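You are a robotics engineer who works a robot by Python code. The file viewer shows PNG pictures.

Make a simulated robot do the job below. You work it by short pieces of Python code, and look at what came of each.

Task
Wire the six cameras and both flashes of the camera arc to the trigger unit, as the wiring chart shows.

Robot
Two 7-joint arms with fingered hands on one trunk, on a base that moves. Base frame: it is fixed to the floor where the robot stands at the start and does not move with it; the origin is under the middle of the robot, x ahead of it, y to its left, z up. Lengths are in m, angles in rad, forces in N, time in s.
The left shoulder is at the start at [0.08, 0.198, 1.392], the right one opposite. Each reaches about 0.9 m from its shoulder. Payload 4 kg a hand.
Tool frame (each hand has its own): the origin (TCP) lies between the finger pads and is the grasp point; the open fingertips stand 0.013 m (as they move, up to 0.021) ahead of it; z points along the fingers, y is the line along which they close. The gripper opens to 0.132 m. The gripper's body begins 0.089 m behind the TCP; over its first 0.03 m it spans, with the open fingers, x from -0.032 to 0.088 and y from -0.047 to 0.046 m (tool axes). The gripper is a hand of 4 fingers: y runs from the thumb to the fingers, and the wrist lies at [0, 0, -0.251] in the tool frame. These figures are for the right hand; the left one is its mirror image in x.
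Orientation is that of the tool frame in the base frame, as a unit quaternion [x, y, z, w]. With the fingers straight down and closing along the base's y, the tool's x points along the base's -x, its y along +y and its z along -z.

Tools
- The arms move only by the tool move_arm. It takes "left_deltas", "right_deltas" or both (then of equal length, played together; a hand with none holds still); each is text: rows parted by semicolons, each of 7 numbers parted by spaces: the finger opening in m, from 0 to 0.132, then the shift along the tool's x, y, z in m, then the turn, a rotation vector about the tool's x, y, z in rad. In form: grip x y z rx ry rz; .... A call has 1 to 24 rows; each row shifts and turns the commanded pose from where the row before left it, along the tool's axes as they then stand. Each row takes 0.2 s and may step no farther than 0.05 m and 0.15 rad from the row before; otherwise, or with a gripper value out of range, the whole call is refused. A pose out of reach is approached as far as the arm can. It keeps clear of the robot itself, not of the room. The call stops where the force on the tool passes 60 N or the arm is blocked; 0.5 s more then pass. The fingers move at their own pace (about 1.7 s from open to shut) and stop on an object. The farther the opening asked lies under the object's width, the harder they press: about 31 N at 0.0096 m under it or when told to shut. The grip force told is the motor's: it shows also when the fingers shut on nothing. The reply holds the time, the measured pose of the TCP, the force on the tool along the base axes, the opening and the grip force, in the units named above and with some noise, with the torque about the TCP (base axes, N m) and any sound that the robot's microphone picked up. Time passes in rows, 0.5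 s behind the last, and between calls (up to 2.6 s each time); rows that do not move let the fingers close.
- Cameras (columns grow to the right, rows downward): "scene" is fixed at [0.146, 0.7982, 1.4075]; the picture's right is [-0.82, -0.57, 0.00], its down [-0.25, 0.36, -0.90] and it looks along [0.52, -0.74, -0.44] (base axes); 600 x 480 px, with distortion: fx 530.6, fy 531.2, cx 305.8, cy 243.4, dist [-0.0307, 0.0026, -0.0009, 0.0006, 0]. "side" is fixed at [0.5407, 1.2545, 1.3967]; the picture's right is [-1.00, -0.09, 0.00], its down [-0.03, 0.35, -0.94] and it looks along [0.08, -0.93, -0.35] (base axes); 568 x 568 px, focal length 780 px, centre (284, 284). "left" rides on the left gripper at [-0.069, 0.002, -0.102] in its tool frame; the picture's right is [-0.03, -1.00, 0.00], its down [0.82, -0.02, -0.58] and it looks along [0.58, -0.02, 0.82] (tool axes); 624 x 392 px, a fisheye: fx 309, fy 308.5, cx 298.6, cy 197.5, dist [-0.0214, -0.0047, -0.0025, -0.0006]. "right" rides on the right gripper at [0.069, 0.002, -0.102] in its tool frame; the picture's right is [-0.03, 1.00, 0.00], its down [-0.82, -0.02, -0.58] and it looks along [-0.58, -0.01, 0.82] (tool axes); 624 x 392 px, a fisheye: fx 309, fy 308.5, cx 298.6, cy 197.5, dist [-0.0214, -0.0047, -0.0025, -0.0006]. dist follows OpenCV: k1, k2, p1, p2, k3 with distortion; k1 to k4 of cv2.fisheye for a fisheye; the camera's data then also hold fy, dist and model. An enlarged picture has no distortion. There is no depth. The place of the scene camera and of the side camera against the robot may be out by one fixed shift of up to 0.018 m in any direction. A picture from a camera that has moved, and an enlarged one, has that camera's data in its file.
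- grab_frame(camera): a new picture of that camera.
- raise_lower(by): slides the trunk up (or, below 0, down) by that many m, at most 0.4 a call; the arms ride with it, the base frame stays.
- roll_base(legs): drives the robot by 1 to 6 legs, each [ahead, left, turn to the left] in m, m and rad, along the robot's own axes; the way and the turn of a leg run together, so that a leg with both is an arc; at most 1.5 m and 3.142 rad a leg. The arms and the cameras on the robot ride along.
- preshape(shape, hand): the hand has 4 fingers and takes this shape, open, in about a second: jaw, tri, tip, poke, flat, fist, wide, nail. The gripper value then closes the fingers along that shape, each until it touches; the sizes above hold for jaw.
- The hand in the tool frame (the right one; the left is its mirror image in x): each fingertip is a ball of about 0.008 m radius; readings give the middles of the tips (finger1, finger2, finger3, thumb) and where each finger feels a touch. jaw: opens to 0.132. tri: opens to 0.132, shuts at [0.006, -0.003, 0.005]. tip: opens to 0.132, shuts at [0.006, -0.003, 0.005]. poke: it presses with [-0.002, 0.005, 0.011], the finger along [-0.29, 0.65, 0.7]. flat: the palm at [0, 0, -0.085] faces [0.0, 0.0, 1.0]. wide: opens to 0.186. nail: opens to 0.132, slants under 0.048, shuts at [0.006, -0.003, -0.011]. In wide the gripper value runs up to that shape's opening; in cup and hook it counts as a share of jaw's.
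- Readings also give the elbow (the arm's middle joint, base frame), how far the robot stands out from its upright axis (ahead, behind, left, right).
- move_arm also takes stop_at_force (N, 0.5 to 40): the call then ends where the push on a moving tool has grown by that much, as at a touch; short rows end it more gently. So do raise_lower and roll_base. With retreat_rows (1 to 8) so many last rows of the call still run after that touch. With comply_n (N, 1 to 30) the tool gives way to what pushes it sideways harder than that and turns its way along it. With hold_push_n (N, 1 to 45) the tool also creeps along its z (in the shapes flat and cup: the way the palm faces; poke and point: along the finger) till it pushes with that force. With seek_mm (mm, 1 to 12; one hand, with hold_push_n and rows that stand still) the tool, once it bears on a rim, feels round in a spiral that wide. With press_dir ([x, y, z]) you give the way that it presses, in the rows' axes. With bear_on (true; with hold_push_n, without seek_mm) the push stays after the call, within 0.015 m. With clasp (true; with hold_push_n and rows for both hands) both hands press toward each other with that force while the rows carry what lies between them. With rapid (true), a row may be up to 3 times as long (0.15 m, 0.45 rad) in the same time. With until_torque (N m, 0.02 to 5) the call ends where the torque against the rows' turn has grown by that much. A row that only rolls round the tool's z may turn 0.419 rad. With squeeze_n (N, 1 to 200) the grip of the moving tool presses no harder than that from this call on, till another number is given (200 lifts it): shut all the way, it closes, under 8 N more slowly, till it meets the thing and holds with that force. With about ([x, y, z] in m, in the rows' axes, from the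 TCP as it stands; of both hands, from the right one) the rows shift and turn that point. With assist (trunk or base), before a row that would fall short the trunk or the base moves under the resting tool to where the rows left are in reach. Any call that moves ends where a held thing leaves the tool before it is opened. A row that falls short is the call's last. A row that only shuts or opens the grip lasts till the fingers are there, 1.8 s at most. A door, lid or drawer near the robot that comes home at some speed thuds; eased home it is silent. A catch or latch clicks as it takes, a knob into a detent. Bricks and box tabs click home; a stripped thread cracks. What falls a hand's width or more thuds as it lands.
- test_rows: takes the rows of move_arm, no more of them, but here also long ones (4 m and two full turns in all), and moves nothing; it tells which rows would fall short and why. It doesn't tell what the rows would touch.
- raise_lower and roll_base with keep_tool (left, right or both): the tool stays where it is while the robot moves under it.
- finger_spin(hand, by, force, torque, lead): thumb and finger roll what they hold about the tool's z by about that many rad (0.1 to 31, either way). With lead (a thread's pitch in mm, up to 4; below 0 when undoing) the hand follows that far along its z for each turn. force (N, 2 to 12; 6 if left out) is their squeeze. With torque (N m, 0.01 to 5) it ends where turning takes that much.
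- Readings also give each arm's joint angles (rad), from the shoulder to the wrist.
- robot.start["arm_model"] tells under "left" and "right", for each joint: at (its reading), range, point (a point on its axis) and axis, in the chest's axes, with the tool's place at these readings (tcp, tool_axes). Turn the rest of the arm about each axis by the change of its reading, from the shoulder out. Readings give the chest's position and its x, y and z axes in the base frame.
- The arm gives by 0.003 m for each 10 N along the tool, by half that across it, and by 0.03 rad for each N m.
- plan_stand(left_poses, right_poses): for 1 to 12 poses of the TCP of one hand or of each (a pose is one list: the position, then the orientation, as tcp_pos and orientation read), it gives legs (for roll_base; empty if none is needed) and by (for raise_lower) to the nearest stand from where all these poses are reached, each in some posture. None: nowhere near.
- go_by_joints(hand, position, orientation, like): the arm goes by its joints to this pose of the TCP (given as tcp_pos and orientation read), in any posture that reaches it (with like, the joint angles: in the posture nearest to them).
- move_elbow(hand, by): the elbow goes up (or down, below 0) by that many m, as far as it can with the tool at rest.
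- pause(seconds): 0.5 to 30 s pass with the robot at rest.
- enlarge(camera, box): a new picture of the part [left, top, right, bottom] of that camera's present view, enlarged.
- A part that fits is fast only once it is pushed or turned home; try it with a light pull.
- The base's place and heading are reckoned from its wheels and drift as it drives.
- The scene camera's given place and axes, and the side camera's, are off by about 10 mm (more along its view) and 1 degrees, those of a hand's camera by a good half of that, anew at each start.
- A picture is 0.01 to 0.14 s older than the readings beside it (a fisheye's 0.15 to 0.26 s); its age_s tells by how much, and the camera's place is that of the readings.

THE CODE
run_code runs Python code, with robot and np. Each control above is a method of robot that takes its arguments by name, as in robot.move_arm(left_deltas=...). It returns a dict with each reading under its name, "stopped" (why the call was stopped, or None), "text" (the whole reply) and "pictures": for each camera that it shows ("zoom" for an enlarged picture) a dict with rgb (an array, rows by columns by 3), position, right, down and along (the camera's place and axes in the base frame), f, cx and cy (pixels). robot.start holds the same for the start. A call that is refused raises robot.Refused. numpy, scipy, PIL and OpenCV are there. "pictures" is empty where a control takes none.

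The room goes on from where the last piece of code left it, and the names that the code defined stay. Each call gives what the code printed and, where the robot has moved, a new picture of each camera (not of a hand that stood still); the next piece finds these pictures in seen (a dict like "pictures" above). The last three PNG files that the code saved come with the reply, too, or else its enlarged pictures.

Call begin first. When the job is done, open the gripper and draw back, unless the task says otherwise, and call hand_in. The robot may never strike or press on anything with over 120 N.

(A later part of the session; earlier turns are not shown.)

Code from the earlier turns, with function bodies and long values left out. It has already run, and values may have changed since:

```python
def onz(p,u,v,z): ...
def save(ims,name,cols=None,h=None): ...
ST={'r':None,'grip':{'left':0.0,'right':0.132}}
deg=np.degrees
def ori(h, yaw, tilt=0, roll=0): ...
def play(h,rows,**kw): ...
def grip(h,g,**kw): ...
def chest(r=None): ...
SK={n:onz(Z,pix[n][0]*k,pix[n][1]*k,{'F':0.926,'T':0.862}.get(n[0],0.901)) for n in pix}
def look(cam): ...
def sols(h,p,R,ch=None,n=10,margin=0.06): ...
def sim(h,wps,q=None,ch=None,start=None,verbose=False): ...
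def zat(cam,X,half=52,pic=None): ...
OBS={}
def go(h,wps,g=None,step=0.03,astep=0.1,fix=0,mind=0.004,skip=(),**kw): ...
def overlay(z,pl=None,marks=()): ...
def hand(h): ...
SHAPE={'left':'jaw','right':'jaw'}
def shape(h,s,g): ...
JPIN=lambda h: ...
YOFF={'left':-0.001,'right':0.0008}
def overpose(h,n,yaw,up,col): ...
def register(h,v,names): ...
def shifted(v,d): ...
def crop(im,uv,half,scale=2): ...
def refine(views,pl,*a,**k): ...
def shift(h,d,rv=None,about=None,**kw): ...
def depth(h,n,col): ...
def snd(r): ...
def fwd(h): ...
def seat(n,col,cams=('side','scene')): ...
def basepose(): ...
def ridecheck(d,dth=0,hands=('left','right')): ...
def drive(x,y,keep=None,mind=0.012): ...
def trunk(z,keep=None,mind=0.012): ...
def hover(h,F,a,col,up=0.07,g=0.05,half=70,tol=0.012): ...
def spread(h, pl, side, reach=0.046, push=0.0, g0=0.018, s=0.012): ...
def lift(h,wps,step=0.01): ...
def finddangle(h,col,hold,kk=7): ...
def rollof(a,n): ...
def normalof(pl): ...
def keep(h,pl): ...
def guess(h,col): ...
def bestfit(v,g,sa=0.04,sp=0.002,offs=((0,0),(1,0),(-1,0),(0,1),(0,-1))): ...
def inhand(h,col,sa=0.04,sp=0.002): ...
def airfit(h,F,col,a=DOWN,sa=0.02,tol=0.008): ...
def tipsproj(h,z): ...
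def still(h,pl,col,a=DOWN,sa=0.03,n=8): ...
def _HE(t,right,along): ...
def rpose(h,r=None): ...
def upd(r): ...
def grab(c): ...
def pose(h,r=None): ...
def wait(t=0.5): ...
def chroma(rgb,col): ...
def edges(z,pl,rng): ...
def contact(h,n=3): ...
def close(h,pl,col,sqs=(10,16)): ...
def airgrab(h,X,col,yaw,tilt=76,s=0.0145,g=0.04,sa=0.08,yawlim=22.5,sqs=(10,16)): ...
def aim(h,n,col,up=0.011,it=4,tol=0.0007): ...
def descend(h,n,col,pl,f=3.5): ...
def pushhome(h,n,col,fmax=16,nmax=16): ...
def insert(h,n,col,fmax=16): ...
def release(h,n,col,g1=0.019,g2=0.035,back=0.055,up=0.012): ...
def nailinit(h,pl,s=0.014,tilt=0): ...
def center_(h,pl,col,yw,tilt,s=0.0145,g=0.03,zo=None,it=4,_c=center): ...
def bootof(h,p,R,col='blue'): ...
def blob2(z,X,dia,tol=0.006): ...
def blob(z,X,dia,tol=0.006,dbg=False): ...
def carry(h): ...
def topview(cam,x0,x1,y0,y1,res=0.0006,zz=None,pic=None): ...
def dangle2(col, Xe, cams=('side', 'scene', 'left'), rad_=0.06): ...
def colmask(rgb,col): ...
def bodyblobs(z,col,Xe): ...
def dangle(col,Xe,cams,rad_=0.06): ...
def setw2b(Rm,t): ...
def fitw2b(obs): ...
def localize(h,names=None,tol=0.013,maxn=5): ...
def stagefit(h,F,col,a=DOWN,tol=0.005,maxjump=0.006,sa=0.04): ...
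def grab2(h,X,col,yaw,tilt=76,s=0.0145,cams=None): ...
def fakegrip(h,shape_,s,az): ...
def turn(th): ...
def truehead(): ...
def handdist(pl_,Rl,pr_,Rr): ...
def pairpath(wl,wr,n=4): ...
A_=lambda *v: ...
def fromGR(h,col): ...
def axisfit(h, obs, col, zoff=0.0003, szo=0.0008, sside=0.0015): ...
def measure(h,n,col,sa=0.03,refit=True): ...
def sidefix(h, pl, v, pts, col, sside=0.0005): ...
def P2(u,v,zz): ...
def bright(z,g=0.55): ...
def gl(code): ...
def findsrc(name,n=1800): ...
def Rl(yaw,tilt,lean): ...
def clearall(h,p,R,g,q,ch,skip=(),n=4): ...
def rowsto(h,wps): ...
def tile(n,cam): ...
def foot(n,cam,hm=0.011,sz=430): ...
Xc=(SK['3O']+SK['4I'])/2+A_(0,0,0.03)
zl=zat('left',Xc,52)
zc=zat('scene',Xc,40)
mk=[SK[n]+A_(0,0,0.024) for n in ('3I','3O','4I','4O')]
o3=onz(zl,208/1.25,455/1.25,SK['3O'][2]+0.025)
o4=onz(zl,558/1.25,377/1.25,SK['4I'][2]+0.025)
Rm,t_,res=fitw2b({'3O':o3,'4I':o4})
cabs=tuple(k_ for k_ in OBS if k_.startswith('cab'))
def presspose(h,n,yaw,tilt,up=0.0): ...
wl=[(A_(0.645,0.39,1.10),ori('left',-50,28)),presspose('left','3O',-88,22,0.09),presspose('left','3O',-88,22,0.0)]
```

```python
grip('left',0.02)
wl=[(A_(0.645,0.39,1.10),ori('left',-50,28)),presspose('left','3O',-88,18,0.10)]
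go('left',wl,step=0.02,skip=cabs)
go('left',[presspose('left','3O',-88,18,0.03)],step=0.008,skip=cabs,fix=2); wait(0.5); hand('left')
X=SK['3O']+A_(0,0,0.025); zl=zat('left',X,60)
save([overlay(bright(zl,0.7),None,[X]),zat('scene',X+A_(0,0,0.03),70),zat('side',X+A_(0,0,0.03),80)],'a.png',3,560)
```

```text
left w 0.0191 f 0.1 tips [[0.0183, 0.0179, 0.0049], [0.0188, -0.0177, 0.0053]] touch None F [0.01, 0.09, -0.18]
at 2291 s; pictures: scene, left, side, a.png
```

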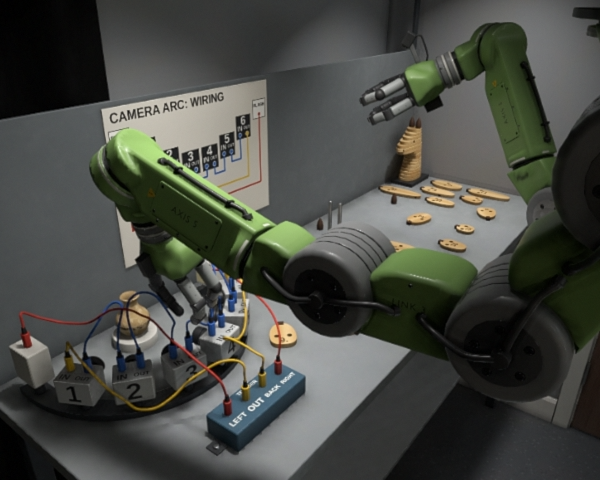

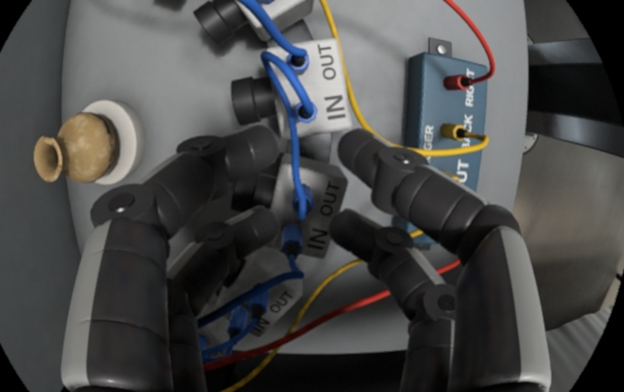

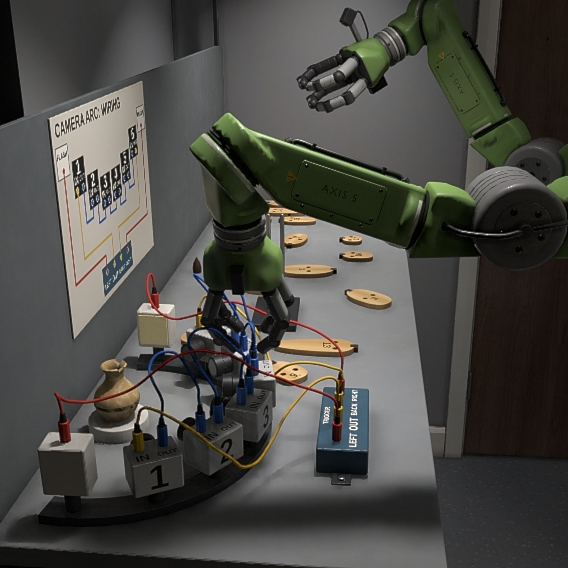

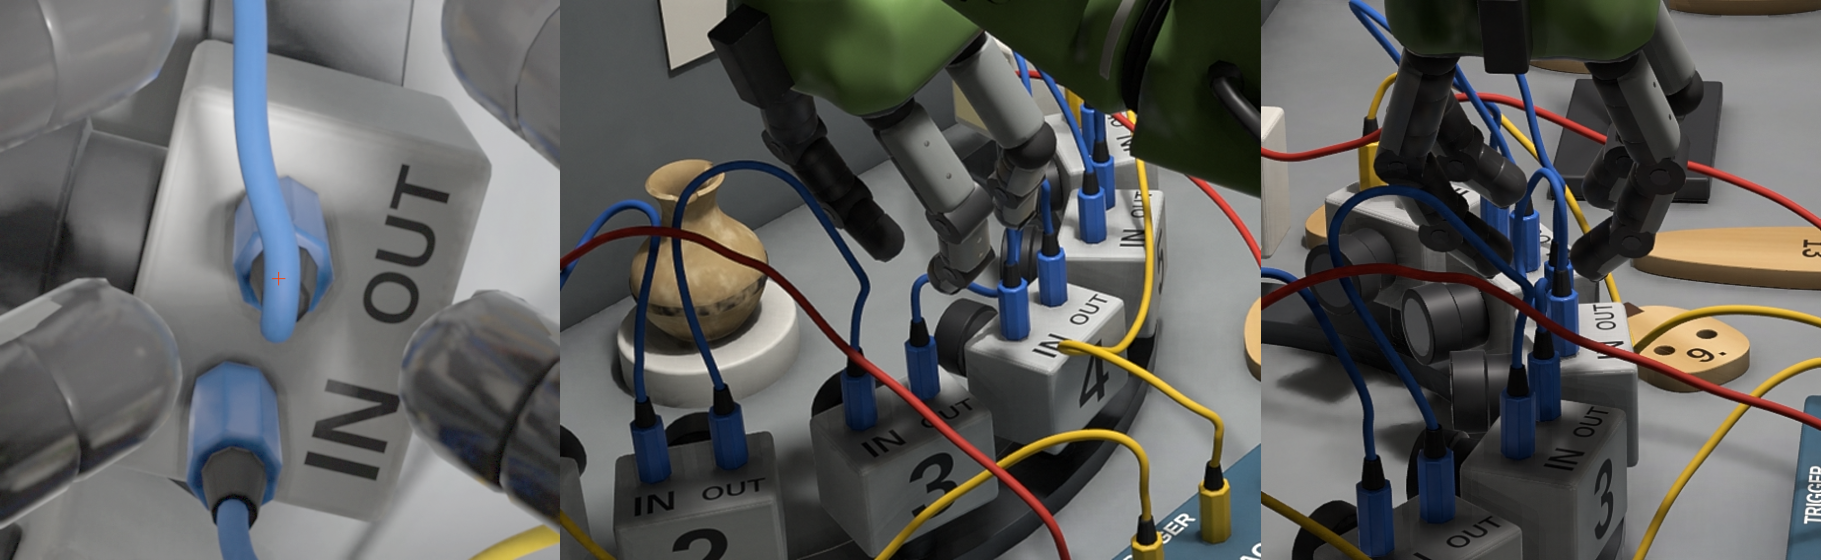

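```python
Xo=onz(zl,283*624/560,270*624/560,X[2]); dlt=Xo-X; print(dlt*1000)
p,R=presspose('left','3O',-88,18,0.004)
go('left',[(p+dlt,R)],step=0.004,skip=cabs+('plug3O','boot3O'),fix=2,stop_at_force=3,mind=0.002)
grip('left',0.0075); wait(0.5); hand('left')
zl=zat('left',Xo,55); p_,R_=pose('left'); pinw=p_+R_@(np.array(JPIN('left'))+[0,YOFF['left'],0])
print('pin-Xo',(pinw-Xo)*1000)
save([overlay(bright(zl,0.7),None,[Xo,pinw]),zat('scene',X,40),zat('side',X,47)],'a.png',3,560)
```

```text
[-0.4496 -1.0302  0.    ]
left w 0.006 f 0.1 tips [[0.0181, 0.0124, 0.0063], [0.0181, -0.0115, 0.0057]] touch None F [0.72, -0.01, 0.81]
pin-Xo [2.061  0.2287 8.8396]
at 2296 s; pictures: scene, left, side, a.png
```

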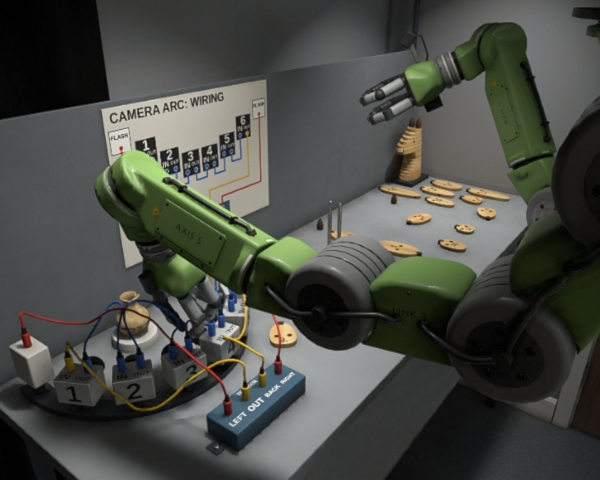

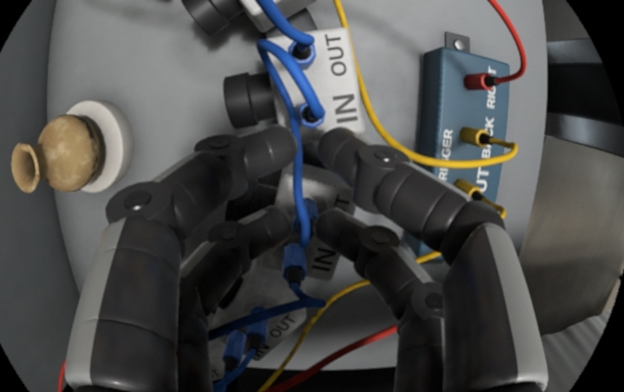

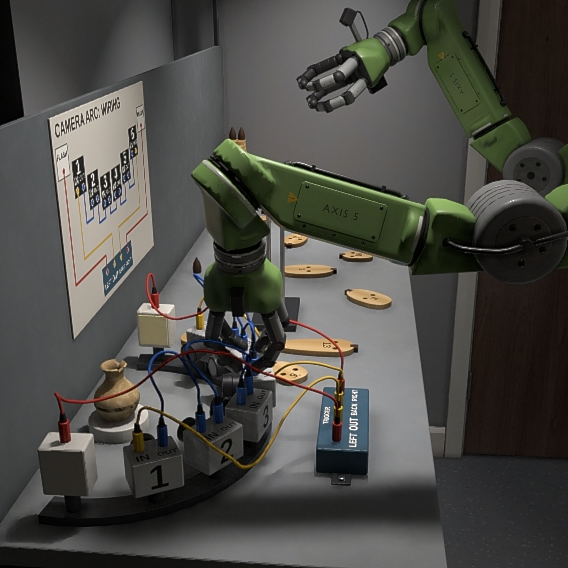

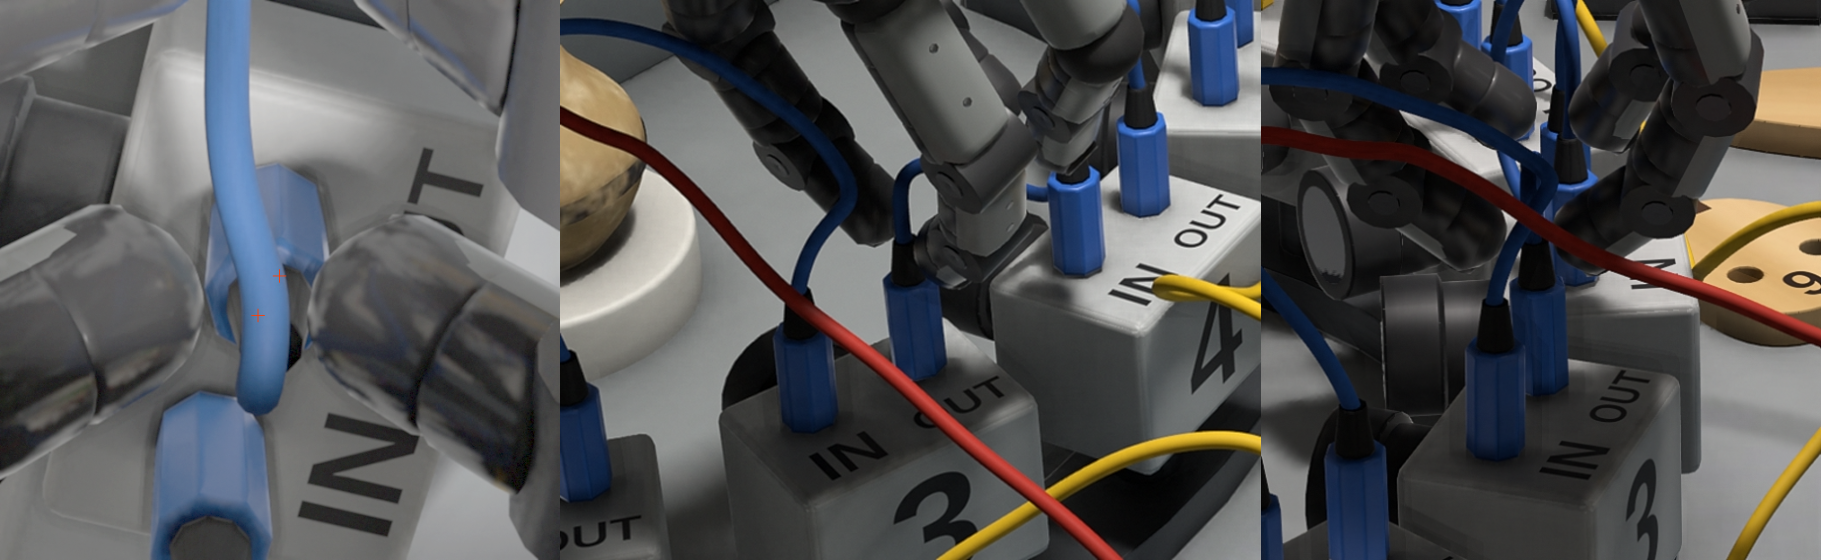

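```python
shift('left',[-0.0007,0.0022,0]); wait(0.5)
def pressdown(h,fmax=11,nmax=14):
    R=pose(h)[1]; g=ST['grip'][h]; z0=[g,0,0,0,0,0,0]; lat=np.zeros(3); log=[]; z00=pose(h)[0][2]
    for i in range(nmax):
        r=play(h,[[g,*(R.T@(lat+[0,0,-0.0012])),0,0,0],z0,z0]); F=np.array(r[h+'_mean force'])
        log.append((F.round(1).tolist(),round((pose(h)[0][2]-z00)*1000,1),snd(r)))
        lat=np.r_[np.clip(np.where(np.abs(F[:2])>1.5,F[:2],0)*0.0002,-0.0006,0.0006),0]
        if np.linalg.norm(F)>fmax: break
    for l_ in log: print(l_)
    hand(h)
pressdown('left')
zl=zat('left',Xo,55)
save([bright(zl,0.7),foot('3O','scene',sz=560),foot('3O','side',sz=560)],'b.png',3,560)
```

```text
([0.2, -0.0, 0.2], np.float64(-0.2), [])
([0.9, -0.0, 0.4], np.float64(-2.4), [])
([0.2, 0.3, 0.4], np.float64(-4.1), [])
([0.2, -0.6, 0.5], np.float64(-5.6), [])
([0.0, -0.3, -0.1], np.float64(-5.5), [])
([0.4, -0.5, 1.2], np.float64(-6.0), [])
([-0.0, 0.3, 1.5], np.float64(-7.7), [])
([-0.2, -0.2, 2.3], np.float64(-8.6), [])
([0.2, -0.7, 2.1], np.float64(-9.6), [])
([0.5, -0.7, 3.4], np.float64(-10.6), [])
([0.0, -0.8, 3.4], np.float64(-12.7), [])
([0.8, -0.5, 5.1], np.float64(-13.2), [])
([0.0, -1.0, 5.1], np.float64(-14.4), [])
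([-0.2, -0.8, 5.4], np.float64(-15.4), [])
left w 0.0061 f 0.1 tips [[0.0179, 0.0125, 0.0051], [0.0174, -0.0121, 0.0051]] touch [None, [0.0182, 0.0056, 0.0049], [0.0201, -0.0062, 0.0052], None] F [-0.18, -0.75, 5.45]
at 2309 s; pictures: scene, left, side, b.png
```

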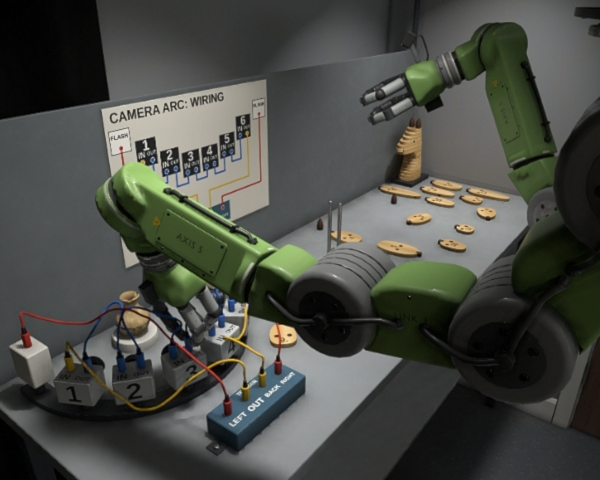

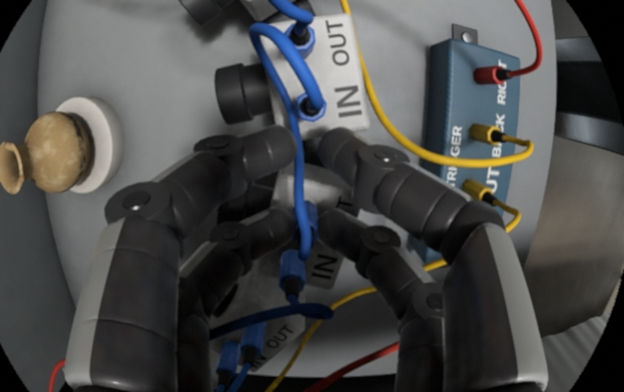

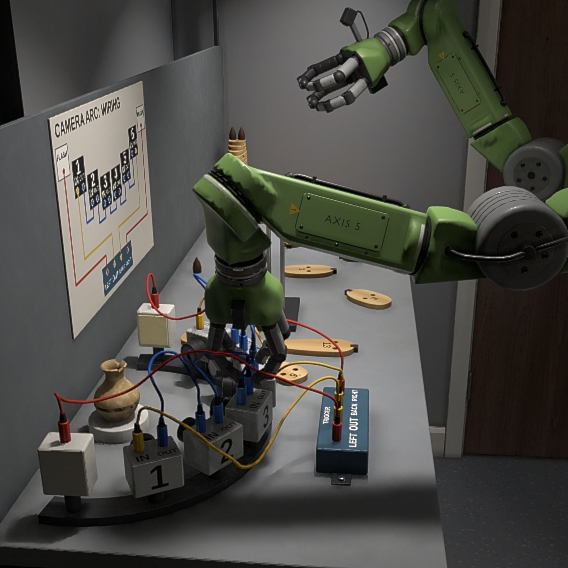

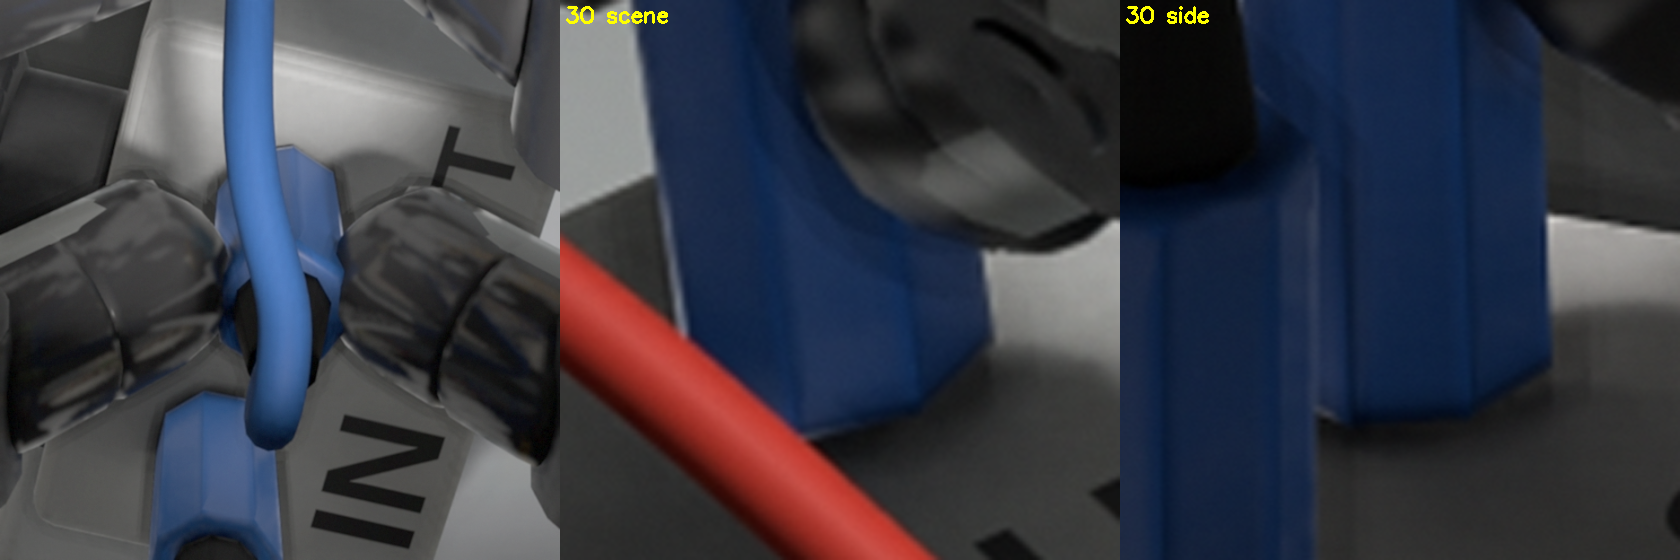

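```python
def unload(h,lim=0.8):
    R=pose(h)[1]; g=ST['grip'][h]; z0=[g,0,0,0,0,0,0]; F=np.array([0,0,9.]); log=[]
    for i in range(12):
        st=0.002 if F[2]>6 else 0.001
        r=play(h,[[g,*(R.T@[0,0,st]),0,0,0],z0,z0]); F=np.array(r[h+'_mean force']); log.append(round(float(F[2]),1))
        if F[2]<lim: break
    print('unload',log)
grip('left',0.0035,squeeze_n=20); wait(0.5); hand('left')
pressdown('left',fmax=10,nmax=6)
unload('left')
grip('left',0.02); wait(0.5)
p,R=pose('left'); go('left',[(p+A_(0,0,0.03),R)],step=0.005,skip=cabs+('plug3O','boot3O'),mind=-0.002,stop_at_force=4); hand('left')
save([look('left'),foot('3O','scene',sz=392),foot('3O','side',sz=392),foot('4I','scene',sz=392)],'a.png',4,392)
```

```text
left w 0.0036 f 0.0 tips [[0.0184, 0.012, 0.0062], [0.018, -0.0123, 0.0074]] touch [None, [0.0169, 0.0052, 0.0064], [0.0189, -0.006, 0.0061], None] F [0.1, 0.09, 3.48]
([-0.2, -0.1, 4.7], np.float64(1.4), [])
([-0.2, -0.0, 4.2], np.float64(1.4), [])
([-0.3, -1.1, 6.4], np.float64(-0.3), [])
([-0.6, -1.3, 7.6], np.float64(-0.5), [])
([-1.0, -1.8, 7.8], np.float64(-0.5), [])
([-0.9, -1.1, 9.0], np.float64(-0.7), [])
left w 0.0022 f 0.1 tips [[0.0178, 0.0111, 0.0058], [0.0185, -0.0104, 0.0039]] touch [None, [0.0185, 0.006, 0.006], [0.0193, -0.0054, 0.005], None] F [-0.92, -1.14, 8.97]
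unload [6.2, 4.3, 3.0, 0.8]
left w 0.0183 f 0.2 tips [[0.0172, 0.0183, 0.0051], [0.0179, -0.0186, 0.0045]] touch None F [-0.5, 0.2, -0.4]
at 2322 s; pictures: scene, left, side, a.png
```

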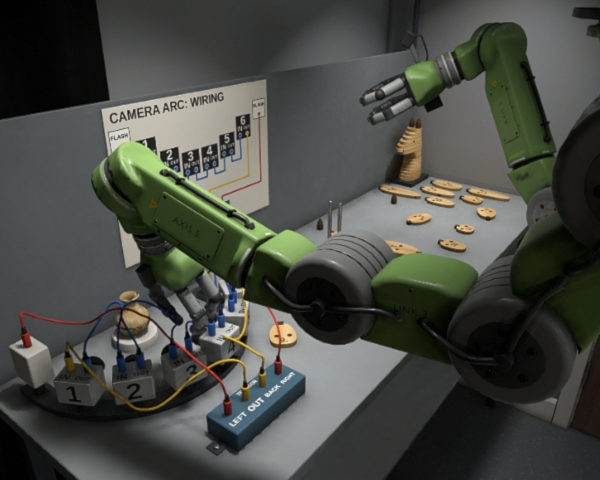

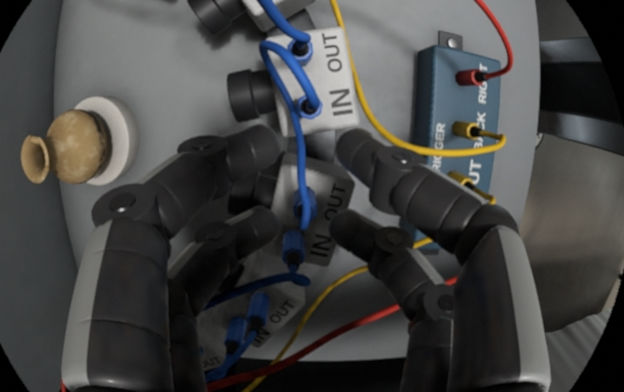

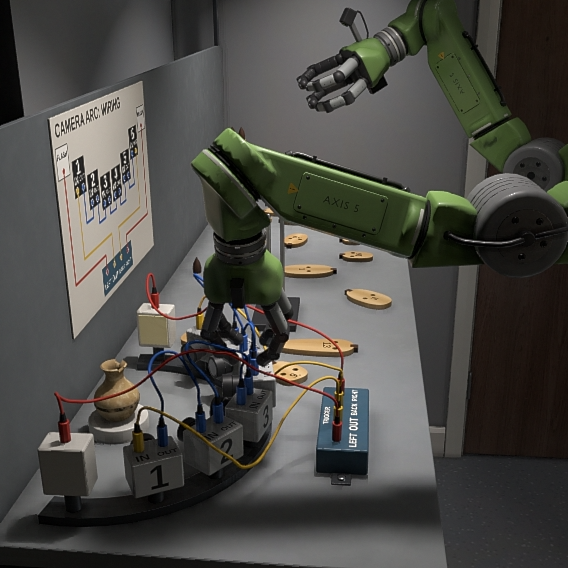

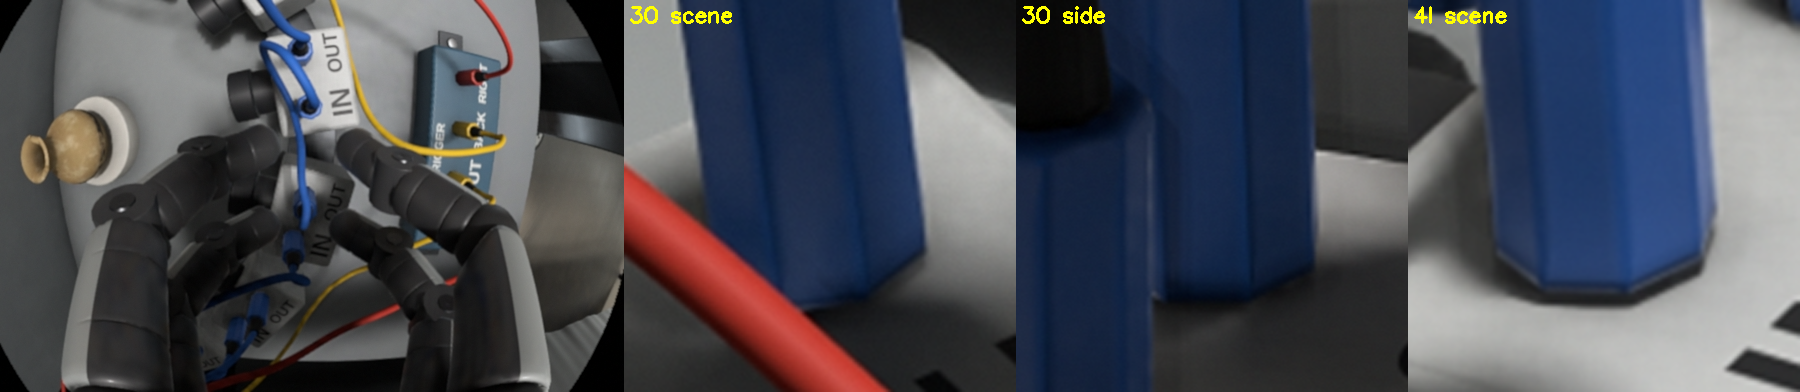

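```python
p,R=pose('left')
go('left',[(p+A_(0,0,0.09),R)],step=0.01,skip=cabs,stop_at_force=4)
wl=[(A_(0.64,0.45,1.14),ori('left',-55,32)),(A_(0.62,0.60,1.24),ori('left',-20,60))]
print(sim('left',wl)[:2]); go('left',wl,step=0.025)
shape('right','jaw',0.02)
wr=[(A_(0.645,0.22,1.15),ori('right',60,38)),presspose('right','4I',92,20,0.13)]
print(sim('right',wr+[presspose('right','4I',92,20,-0.012)],verbose=True)[:2]); go('right',wr,step=0.02,skip=cabs)
go('right',[presspose('right','4I',92,20,0.04)],step=0.008,skip=cabs,fix=2); wait(0.5); hand('right')
X=SK['4I']+A_(0,0,0.025); zl=zat('right',X,60)
save([overlay(bright(zl,0.7),None,[X]),look('right'),zat('side',X+A_(0,0,0.03),80)],'a.png',3,500)
```

```text
(np.float64(0.0), np.float64(0.08))
off target left [0.0052 0.0066]
   0.0 [-0.12  0.22  1.4   0.77  1.45 -2.42  1.92]
   0.0 [-0.44  0.9   0.75  0.36  1.18 -2.32  1.43]
   0.0 [-0.44  0.73  0.54  0.55  0.99 -2.03  1.19]
(np.float64(0.0), np.float64(0.17))
right w 0.0197 f 0.1 tips [[-0.0174, 0.0183, 0.0056], [-0.0181, -0.0176, 0.0048]] touch None F [-0.32, -0.11, -0.16]
at 2344 s; pictures: scene, right, left, side, a.png
```

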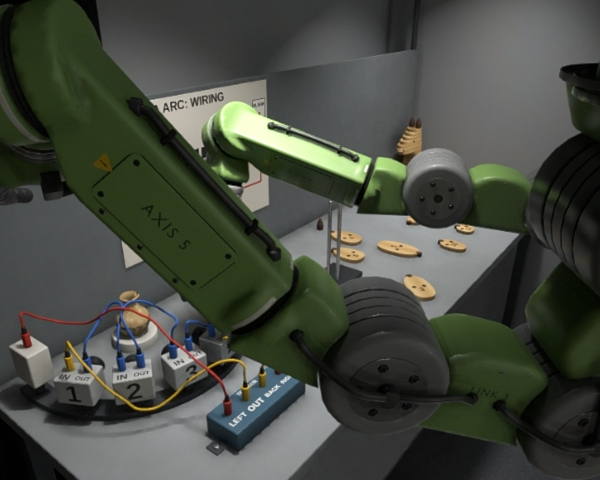

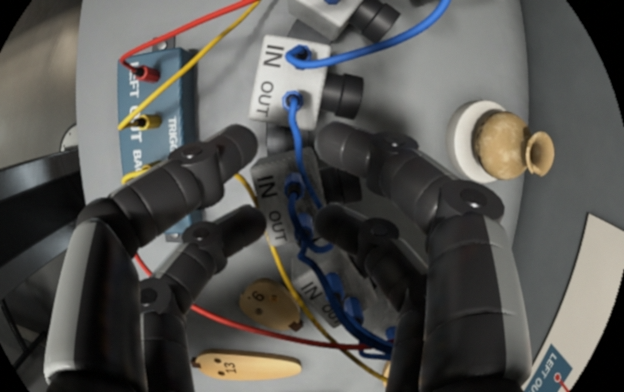

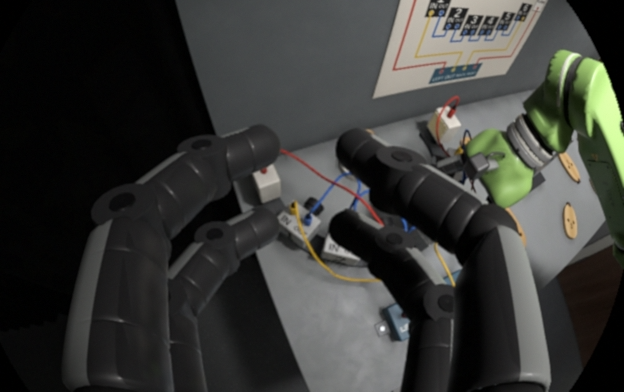

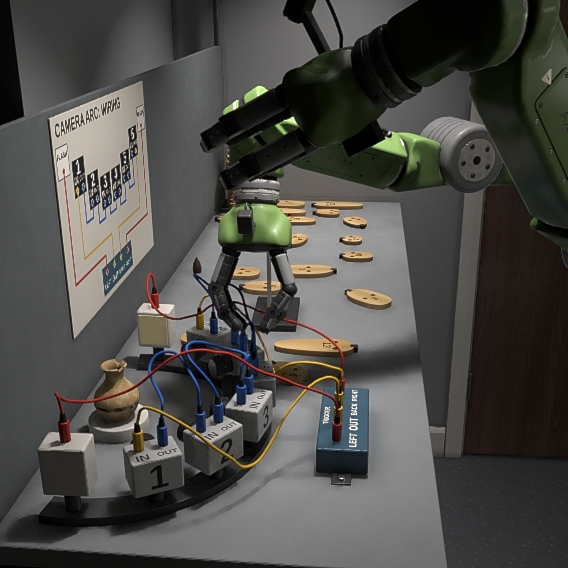

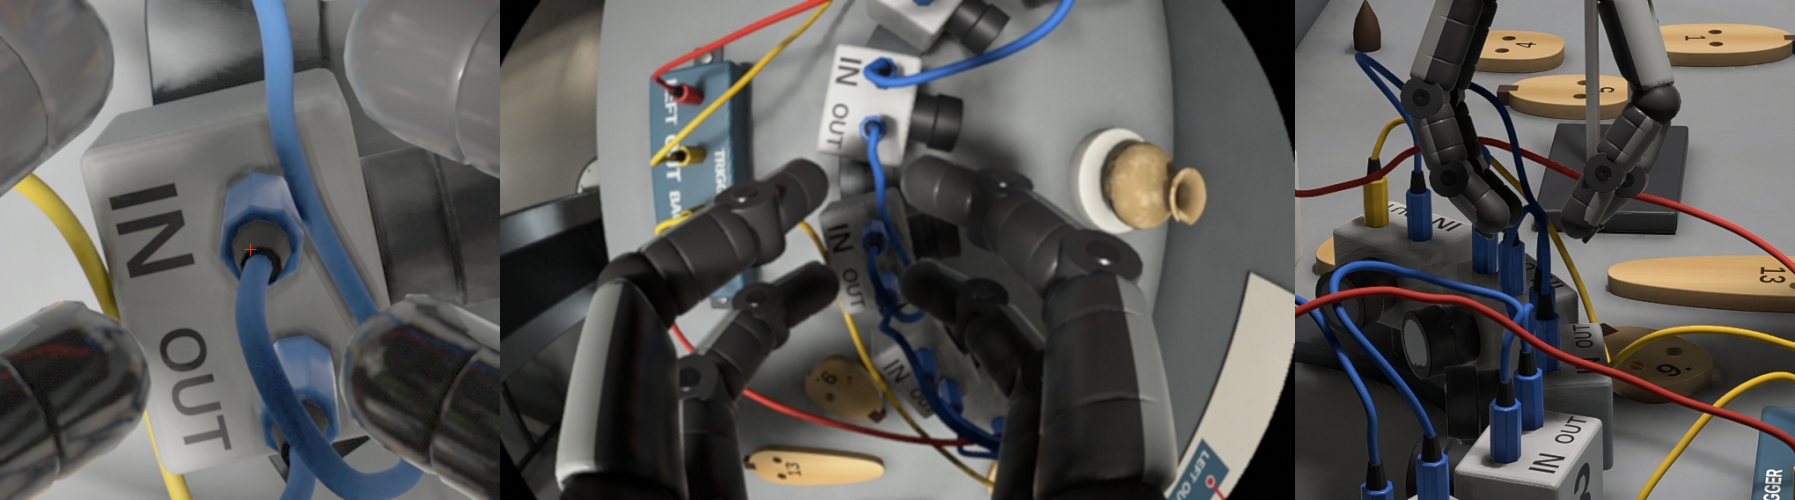

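```python
Xo=onz(zl,261*624/500,247*624/500,X[2]); dlt=Xo-X; print(dlt*1000)
p,R=presspose('right','4I',92,20,0.002)
go('right',[(p+dlt+A_(0,-0.0015,0),R)],step=0.004,skip=cabs+('plug4I','boot4I'),fix=2,stop_at_force=3,mind=0.002)
grip('right',0.008); wait(0.5); hand('right')
zl=zat('right',Xo,55); p_,R_=pose('right'); pinw=p_+R_@(np.array(JPIN('right'))+[0,YOFF['right'],0])
print('pin-Xo',(pinw-Xo)*1000)
save([overlay(bright(zl,0.6),None,[Xo,pinw]),look('right'),zat('side',X,47)],'b.png',3,500)
```

```text
[1.525  0.3311 0.    ]
right w 0.0084 f 0.1 tips [[-0.0184, 0.0123, 0.0047], [-0.0182, -0.012, 0.0045]] touch None F [-0.3, -0.03, -0.06]
pin-Xo [-1.2215 -1.6972  7.4193]
at 2349 s; pictures: scene, right, side, b.png
```

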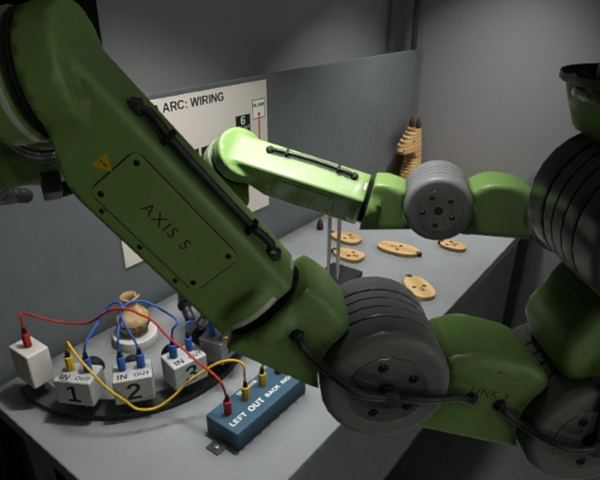

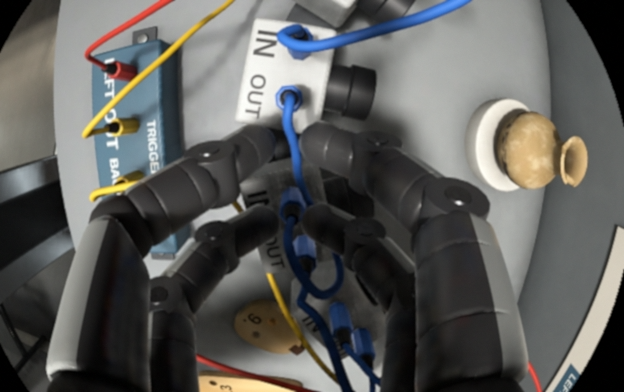

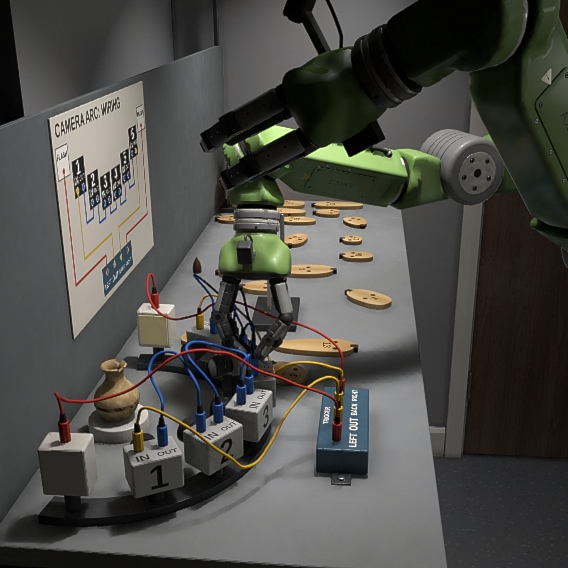

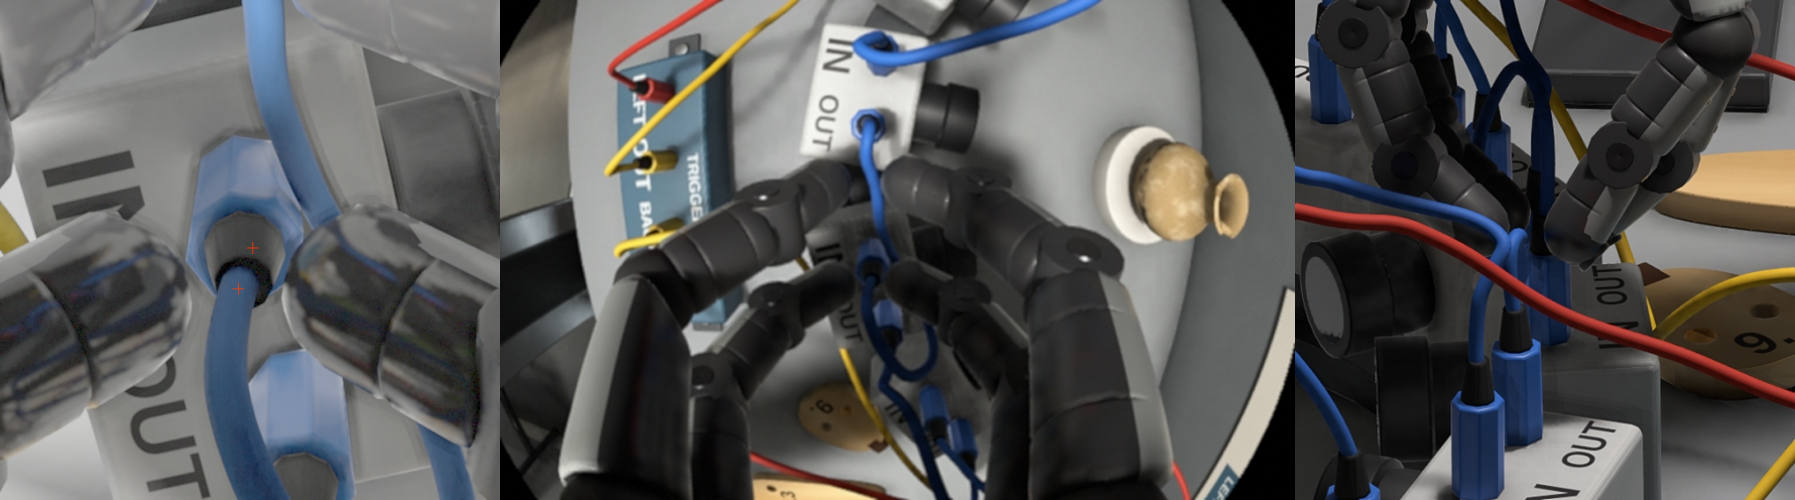

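```python
shift('right',[0.0007,0.0013,0]); wait(0.5)
grip('right',0.003,squeeze_n=22); wait(0.5); hand('right')
pressdown('right',fmax=10,nmax=14)
zl=zat('right',Xo,55)
save([bright(zl,0.6),foot('4I','scene',sz=500),foot('4I','side',sz=500)],'a.png',3,500)
```

```text
right w 0.0028 f 2.7 tips [[-0.018, 0.0094, 0.0041], [-0.0181, -0.0095, 0.0042]] touch [None, [-0.0175, 0.0026, 0.0069], [-0.0165, -0.0028, 0.0059], None] F [0.36, -0.02, 0.04]
([-0.2, -0.5, 1.1], np.float64(0.5), [])
([0.2, -0.3, 3.0], np.float64(0.0), [])
([0.4, -0.6, 3.4], np.float64(-1.5), [])
([0.4, -1.0, 4.2], np.float64(-2.6), [])
([-0.2, -1.0, 5.1], np.float64(-2.9), [])
([-0.0, -0.9, 7.5], np.float64(-3.3), [])
([-1.2, -1.1, 9.2], np.float64(-4.6), [])
([-1.0, -1.0, 9.5], np.float64(-4.8), [])
([-0.8, -1.3, 11.0], np.float64(-5.3), [])
right w 0.0006 f 0.5 tips [[-0.0182, 0.0094, 0.0051], [-0.0176, -0.0089, 0.0054]] touch [None, [-0.0183, 0.0041, 0.008], [-0.0187, -0.0058, 0.0092], None] F [-0.81, -1.34, 11.02]
at 2359 s; pictures: scene, right, side, a.png
```

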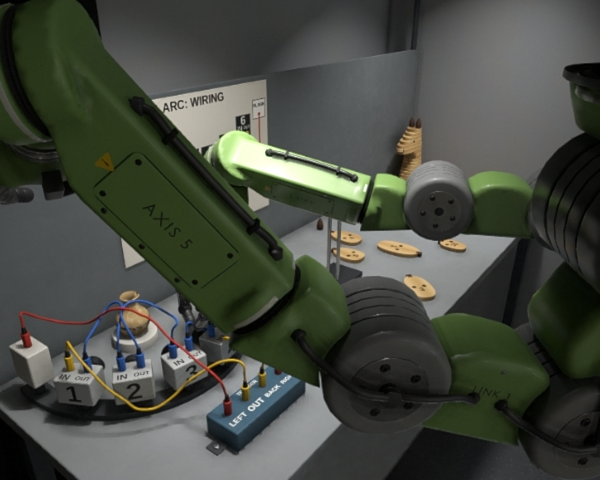

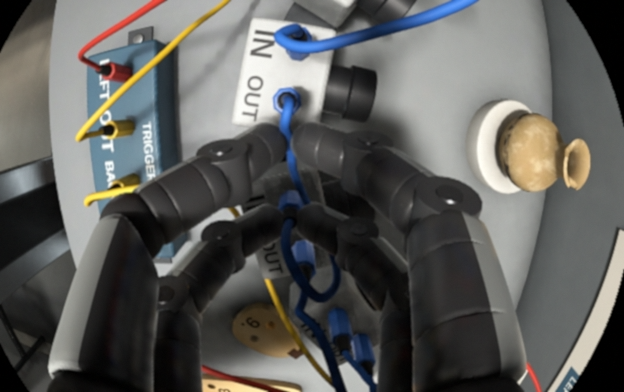

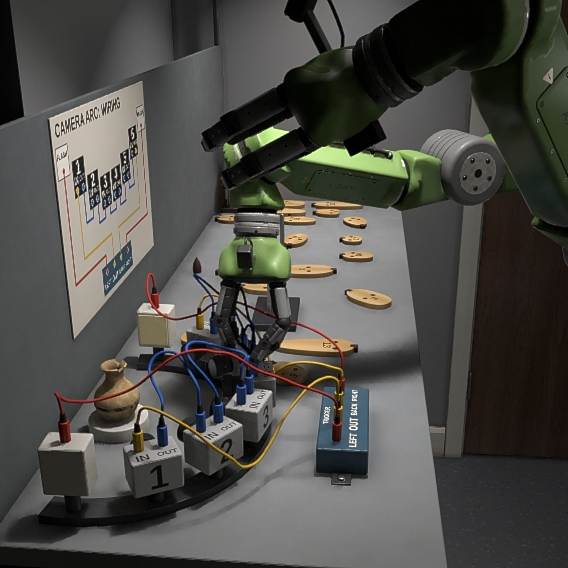

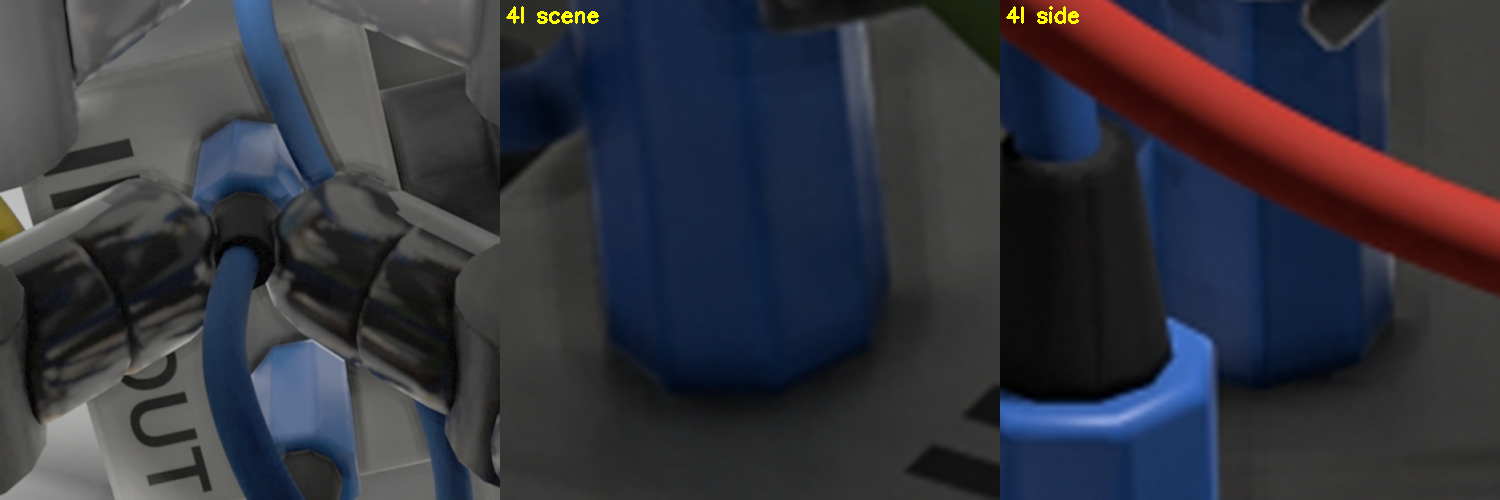

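```python
unload('right')
grip('right',0.02); wait(0.5)
p,R=pose('right'); r=go('right',[(p+A_(0,0,0.04),R)],step=0.005,skip=cabs+('plug4I','boot4I'),mind=-0.002,stop_at_force=3); hand('right')
im1=look('right')
if not r['stopped']:
    r=go('right',[(p+A_(0,0,0.13),R)],step=0.01,skip=cabs,stop_at_force=3); hand('right')
save([im1,look('right')],'b.png',2,450)
```

```text
unload [8.6, 5.2, 4.2, 2.8, 3.0, 1.0, 0.2]
right w 0.0194 f 0.1 tips [[-0.018, 0.0183, 0.0051], [-0.018, -0.0173, 0.0052]] touch None F [0.0, -1.0, -0.5]
right w 0.0194 f 0.0 tips [[-0.018, 0.0183, 0.0051], [-0.018, -0.0173, 0.0052]] touch None F [1.1, 0.3, 0.2]
at 2371 s; pictures: scene, right, side, b.png
```

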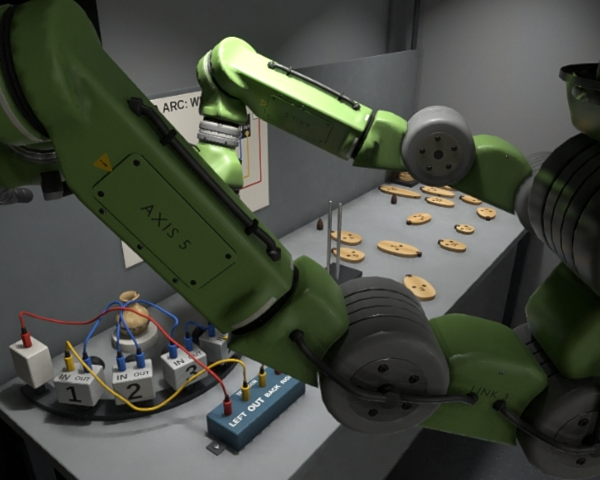

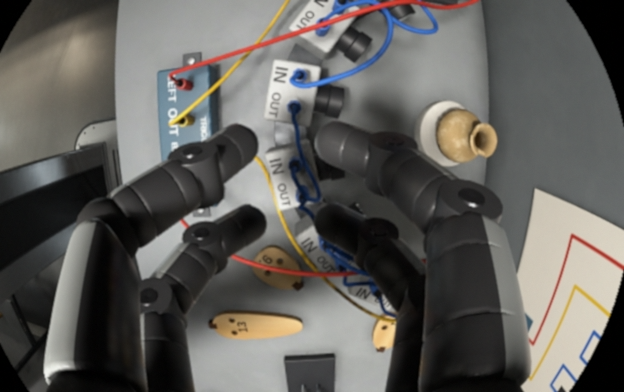

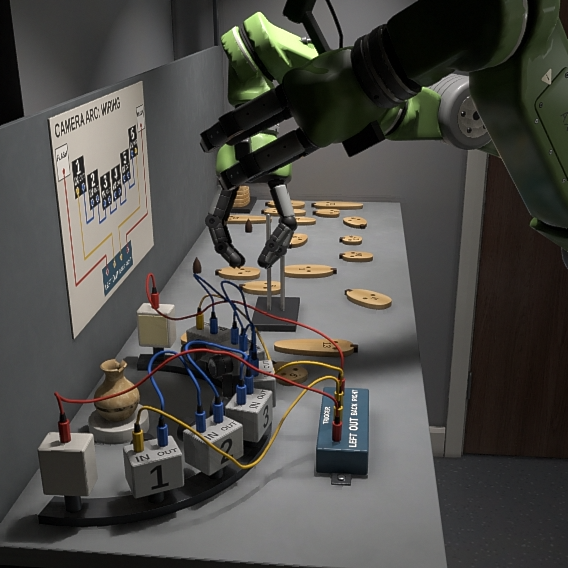

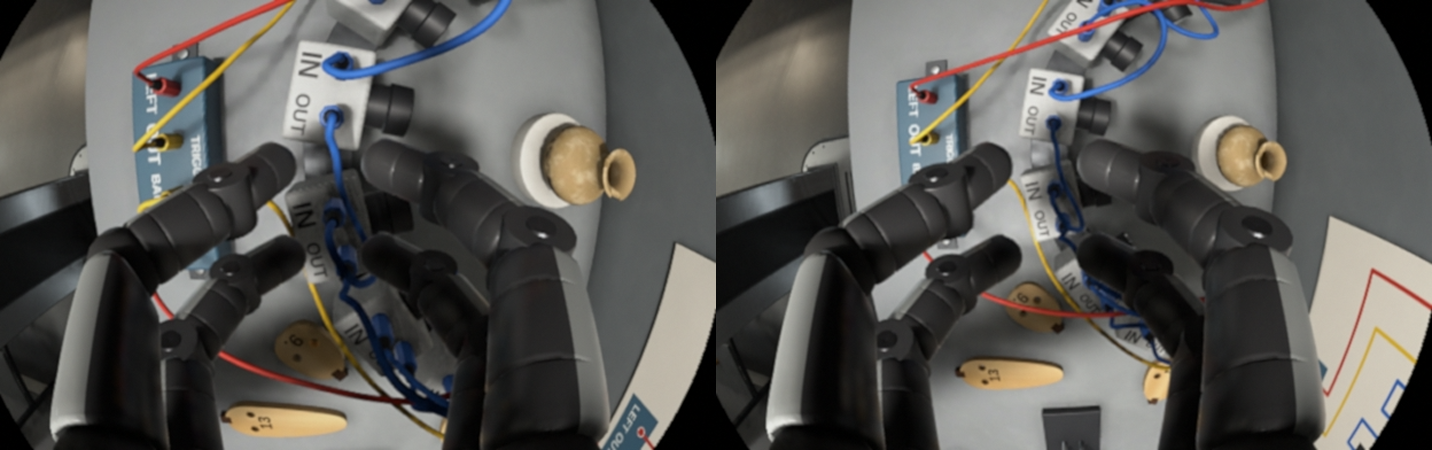

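```python
b=basepose()
wr=[(A_(0.645,0.22,1.16),ori('right',60,38)),(A_(b[0]+0.58,b[1]-0.20,1.21),ori('right',26,62))]
print(sim('right',wr)[:2]); go('right',wr,step=0.025)
wl=[(A_(b[0]+0.575,b[1]+0.25,1.22),ori('left',-22,62))]
print(sim('left',wl)[:2]); go('left',wl,step=0.025)
drive(-0.15,-0.10); grip('left',0.10); grip('right',0.10); wait(3)
ns=['2O','3I','3O','4I','4O','5I']
save([foot(n,'scene',sz=290) for n in ns]+[foot(n,'side',sz=290) for n in ns],'a.png',6,290)
s0=robot.start['pictures']; now=[robot.grab_frame(camera=c)['pictures'][c]['rgb'] for c in ('scene','side')]
save([s0['scene']['rgb'],now[0],s0['side']['rgb'],now[1]],'b.png',2,600)
```

```text
(np.float64(0.0), np.float64(0.13))
(np.float64(0.0), np.float64(0.15))
base [-0.1561, -0.0969, 0.059] None
at 2387 s; pictures: scene, right, left, side, a.png, b.png
```

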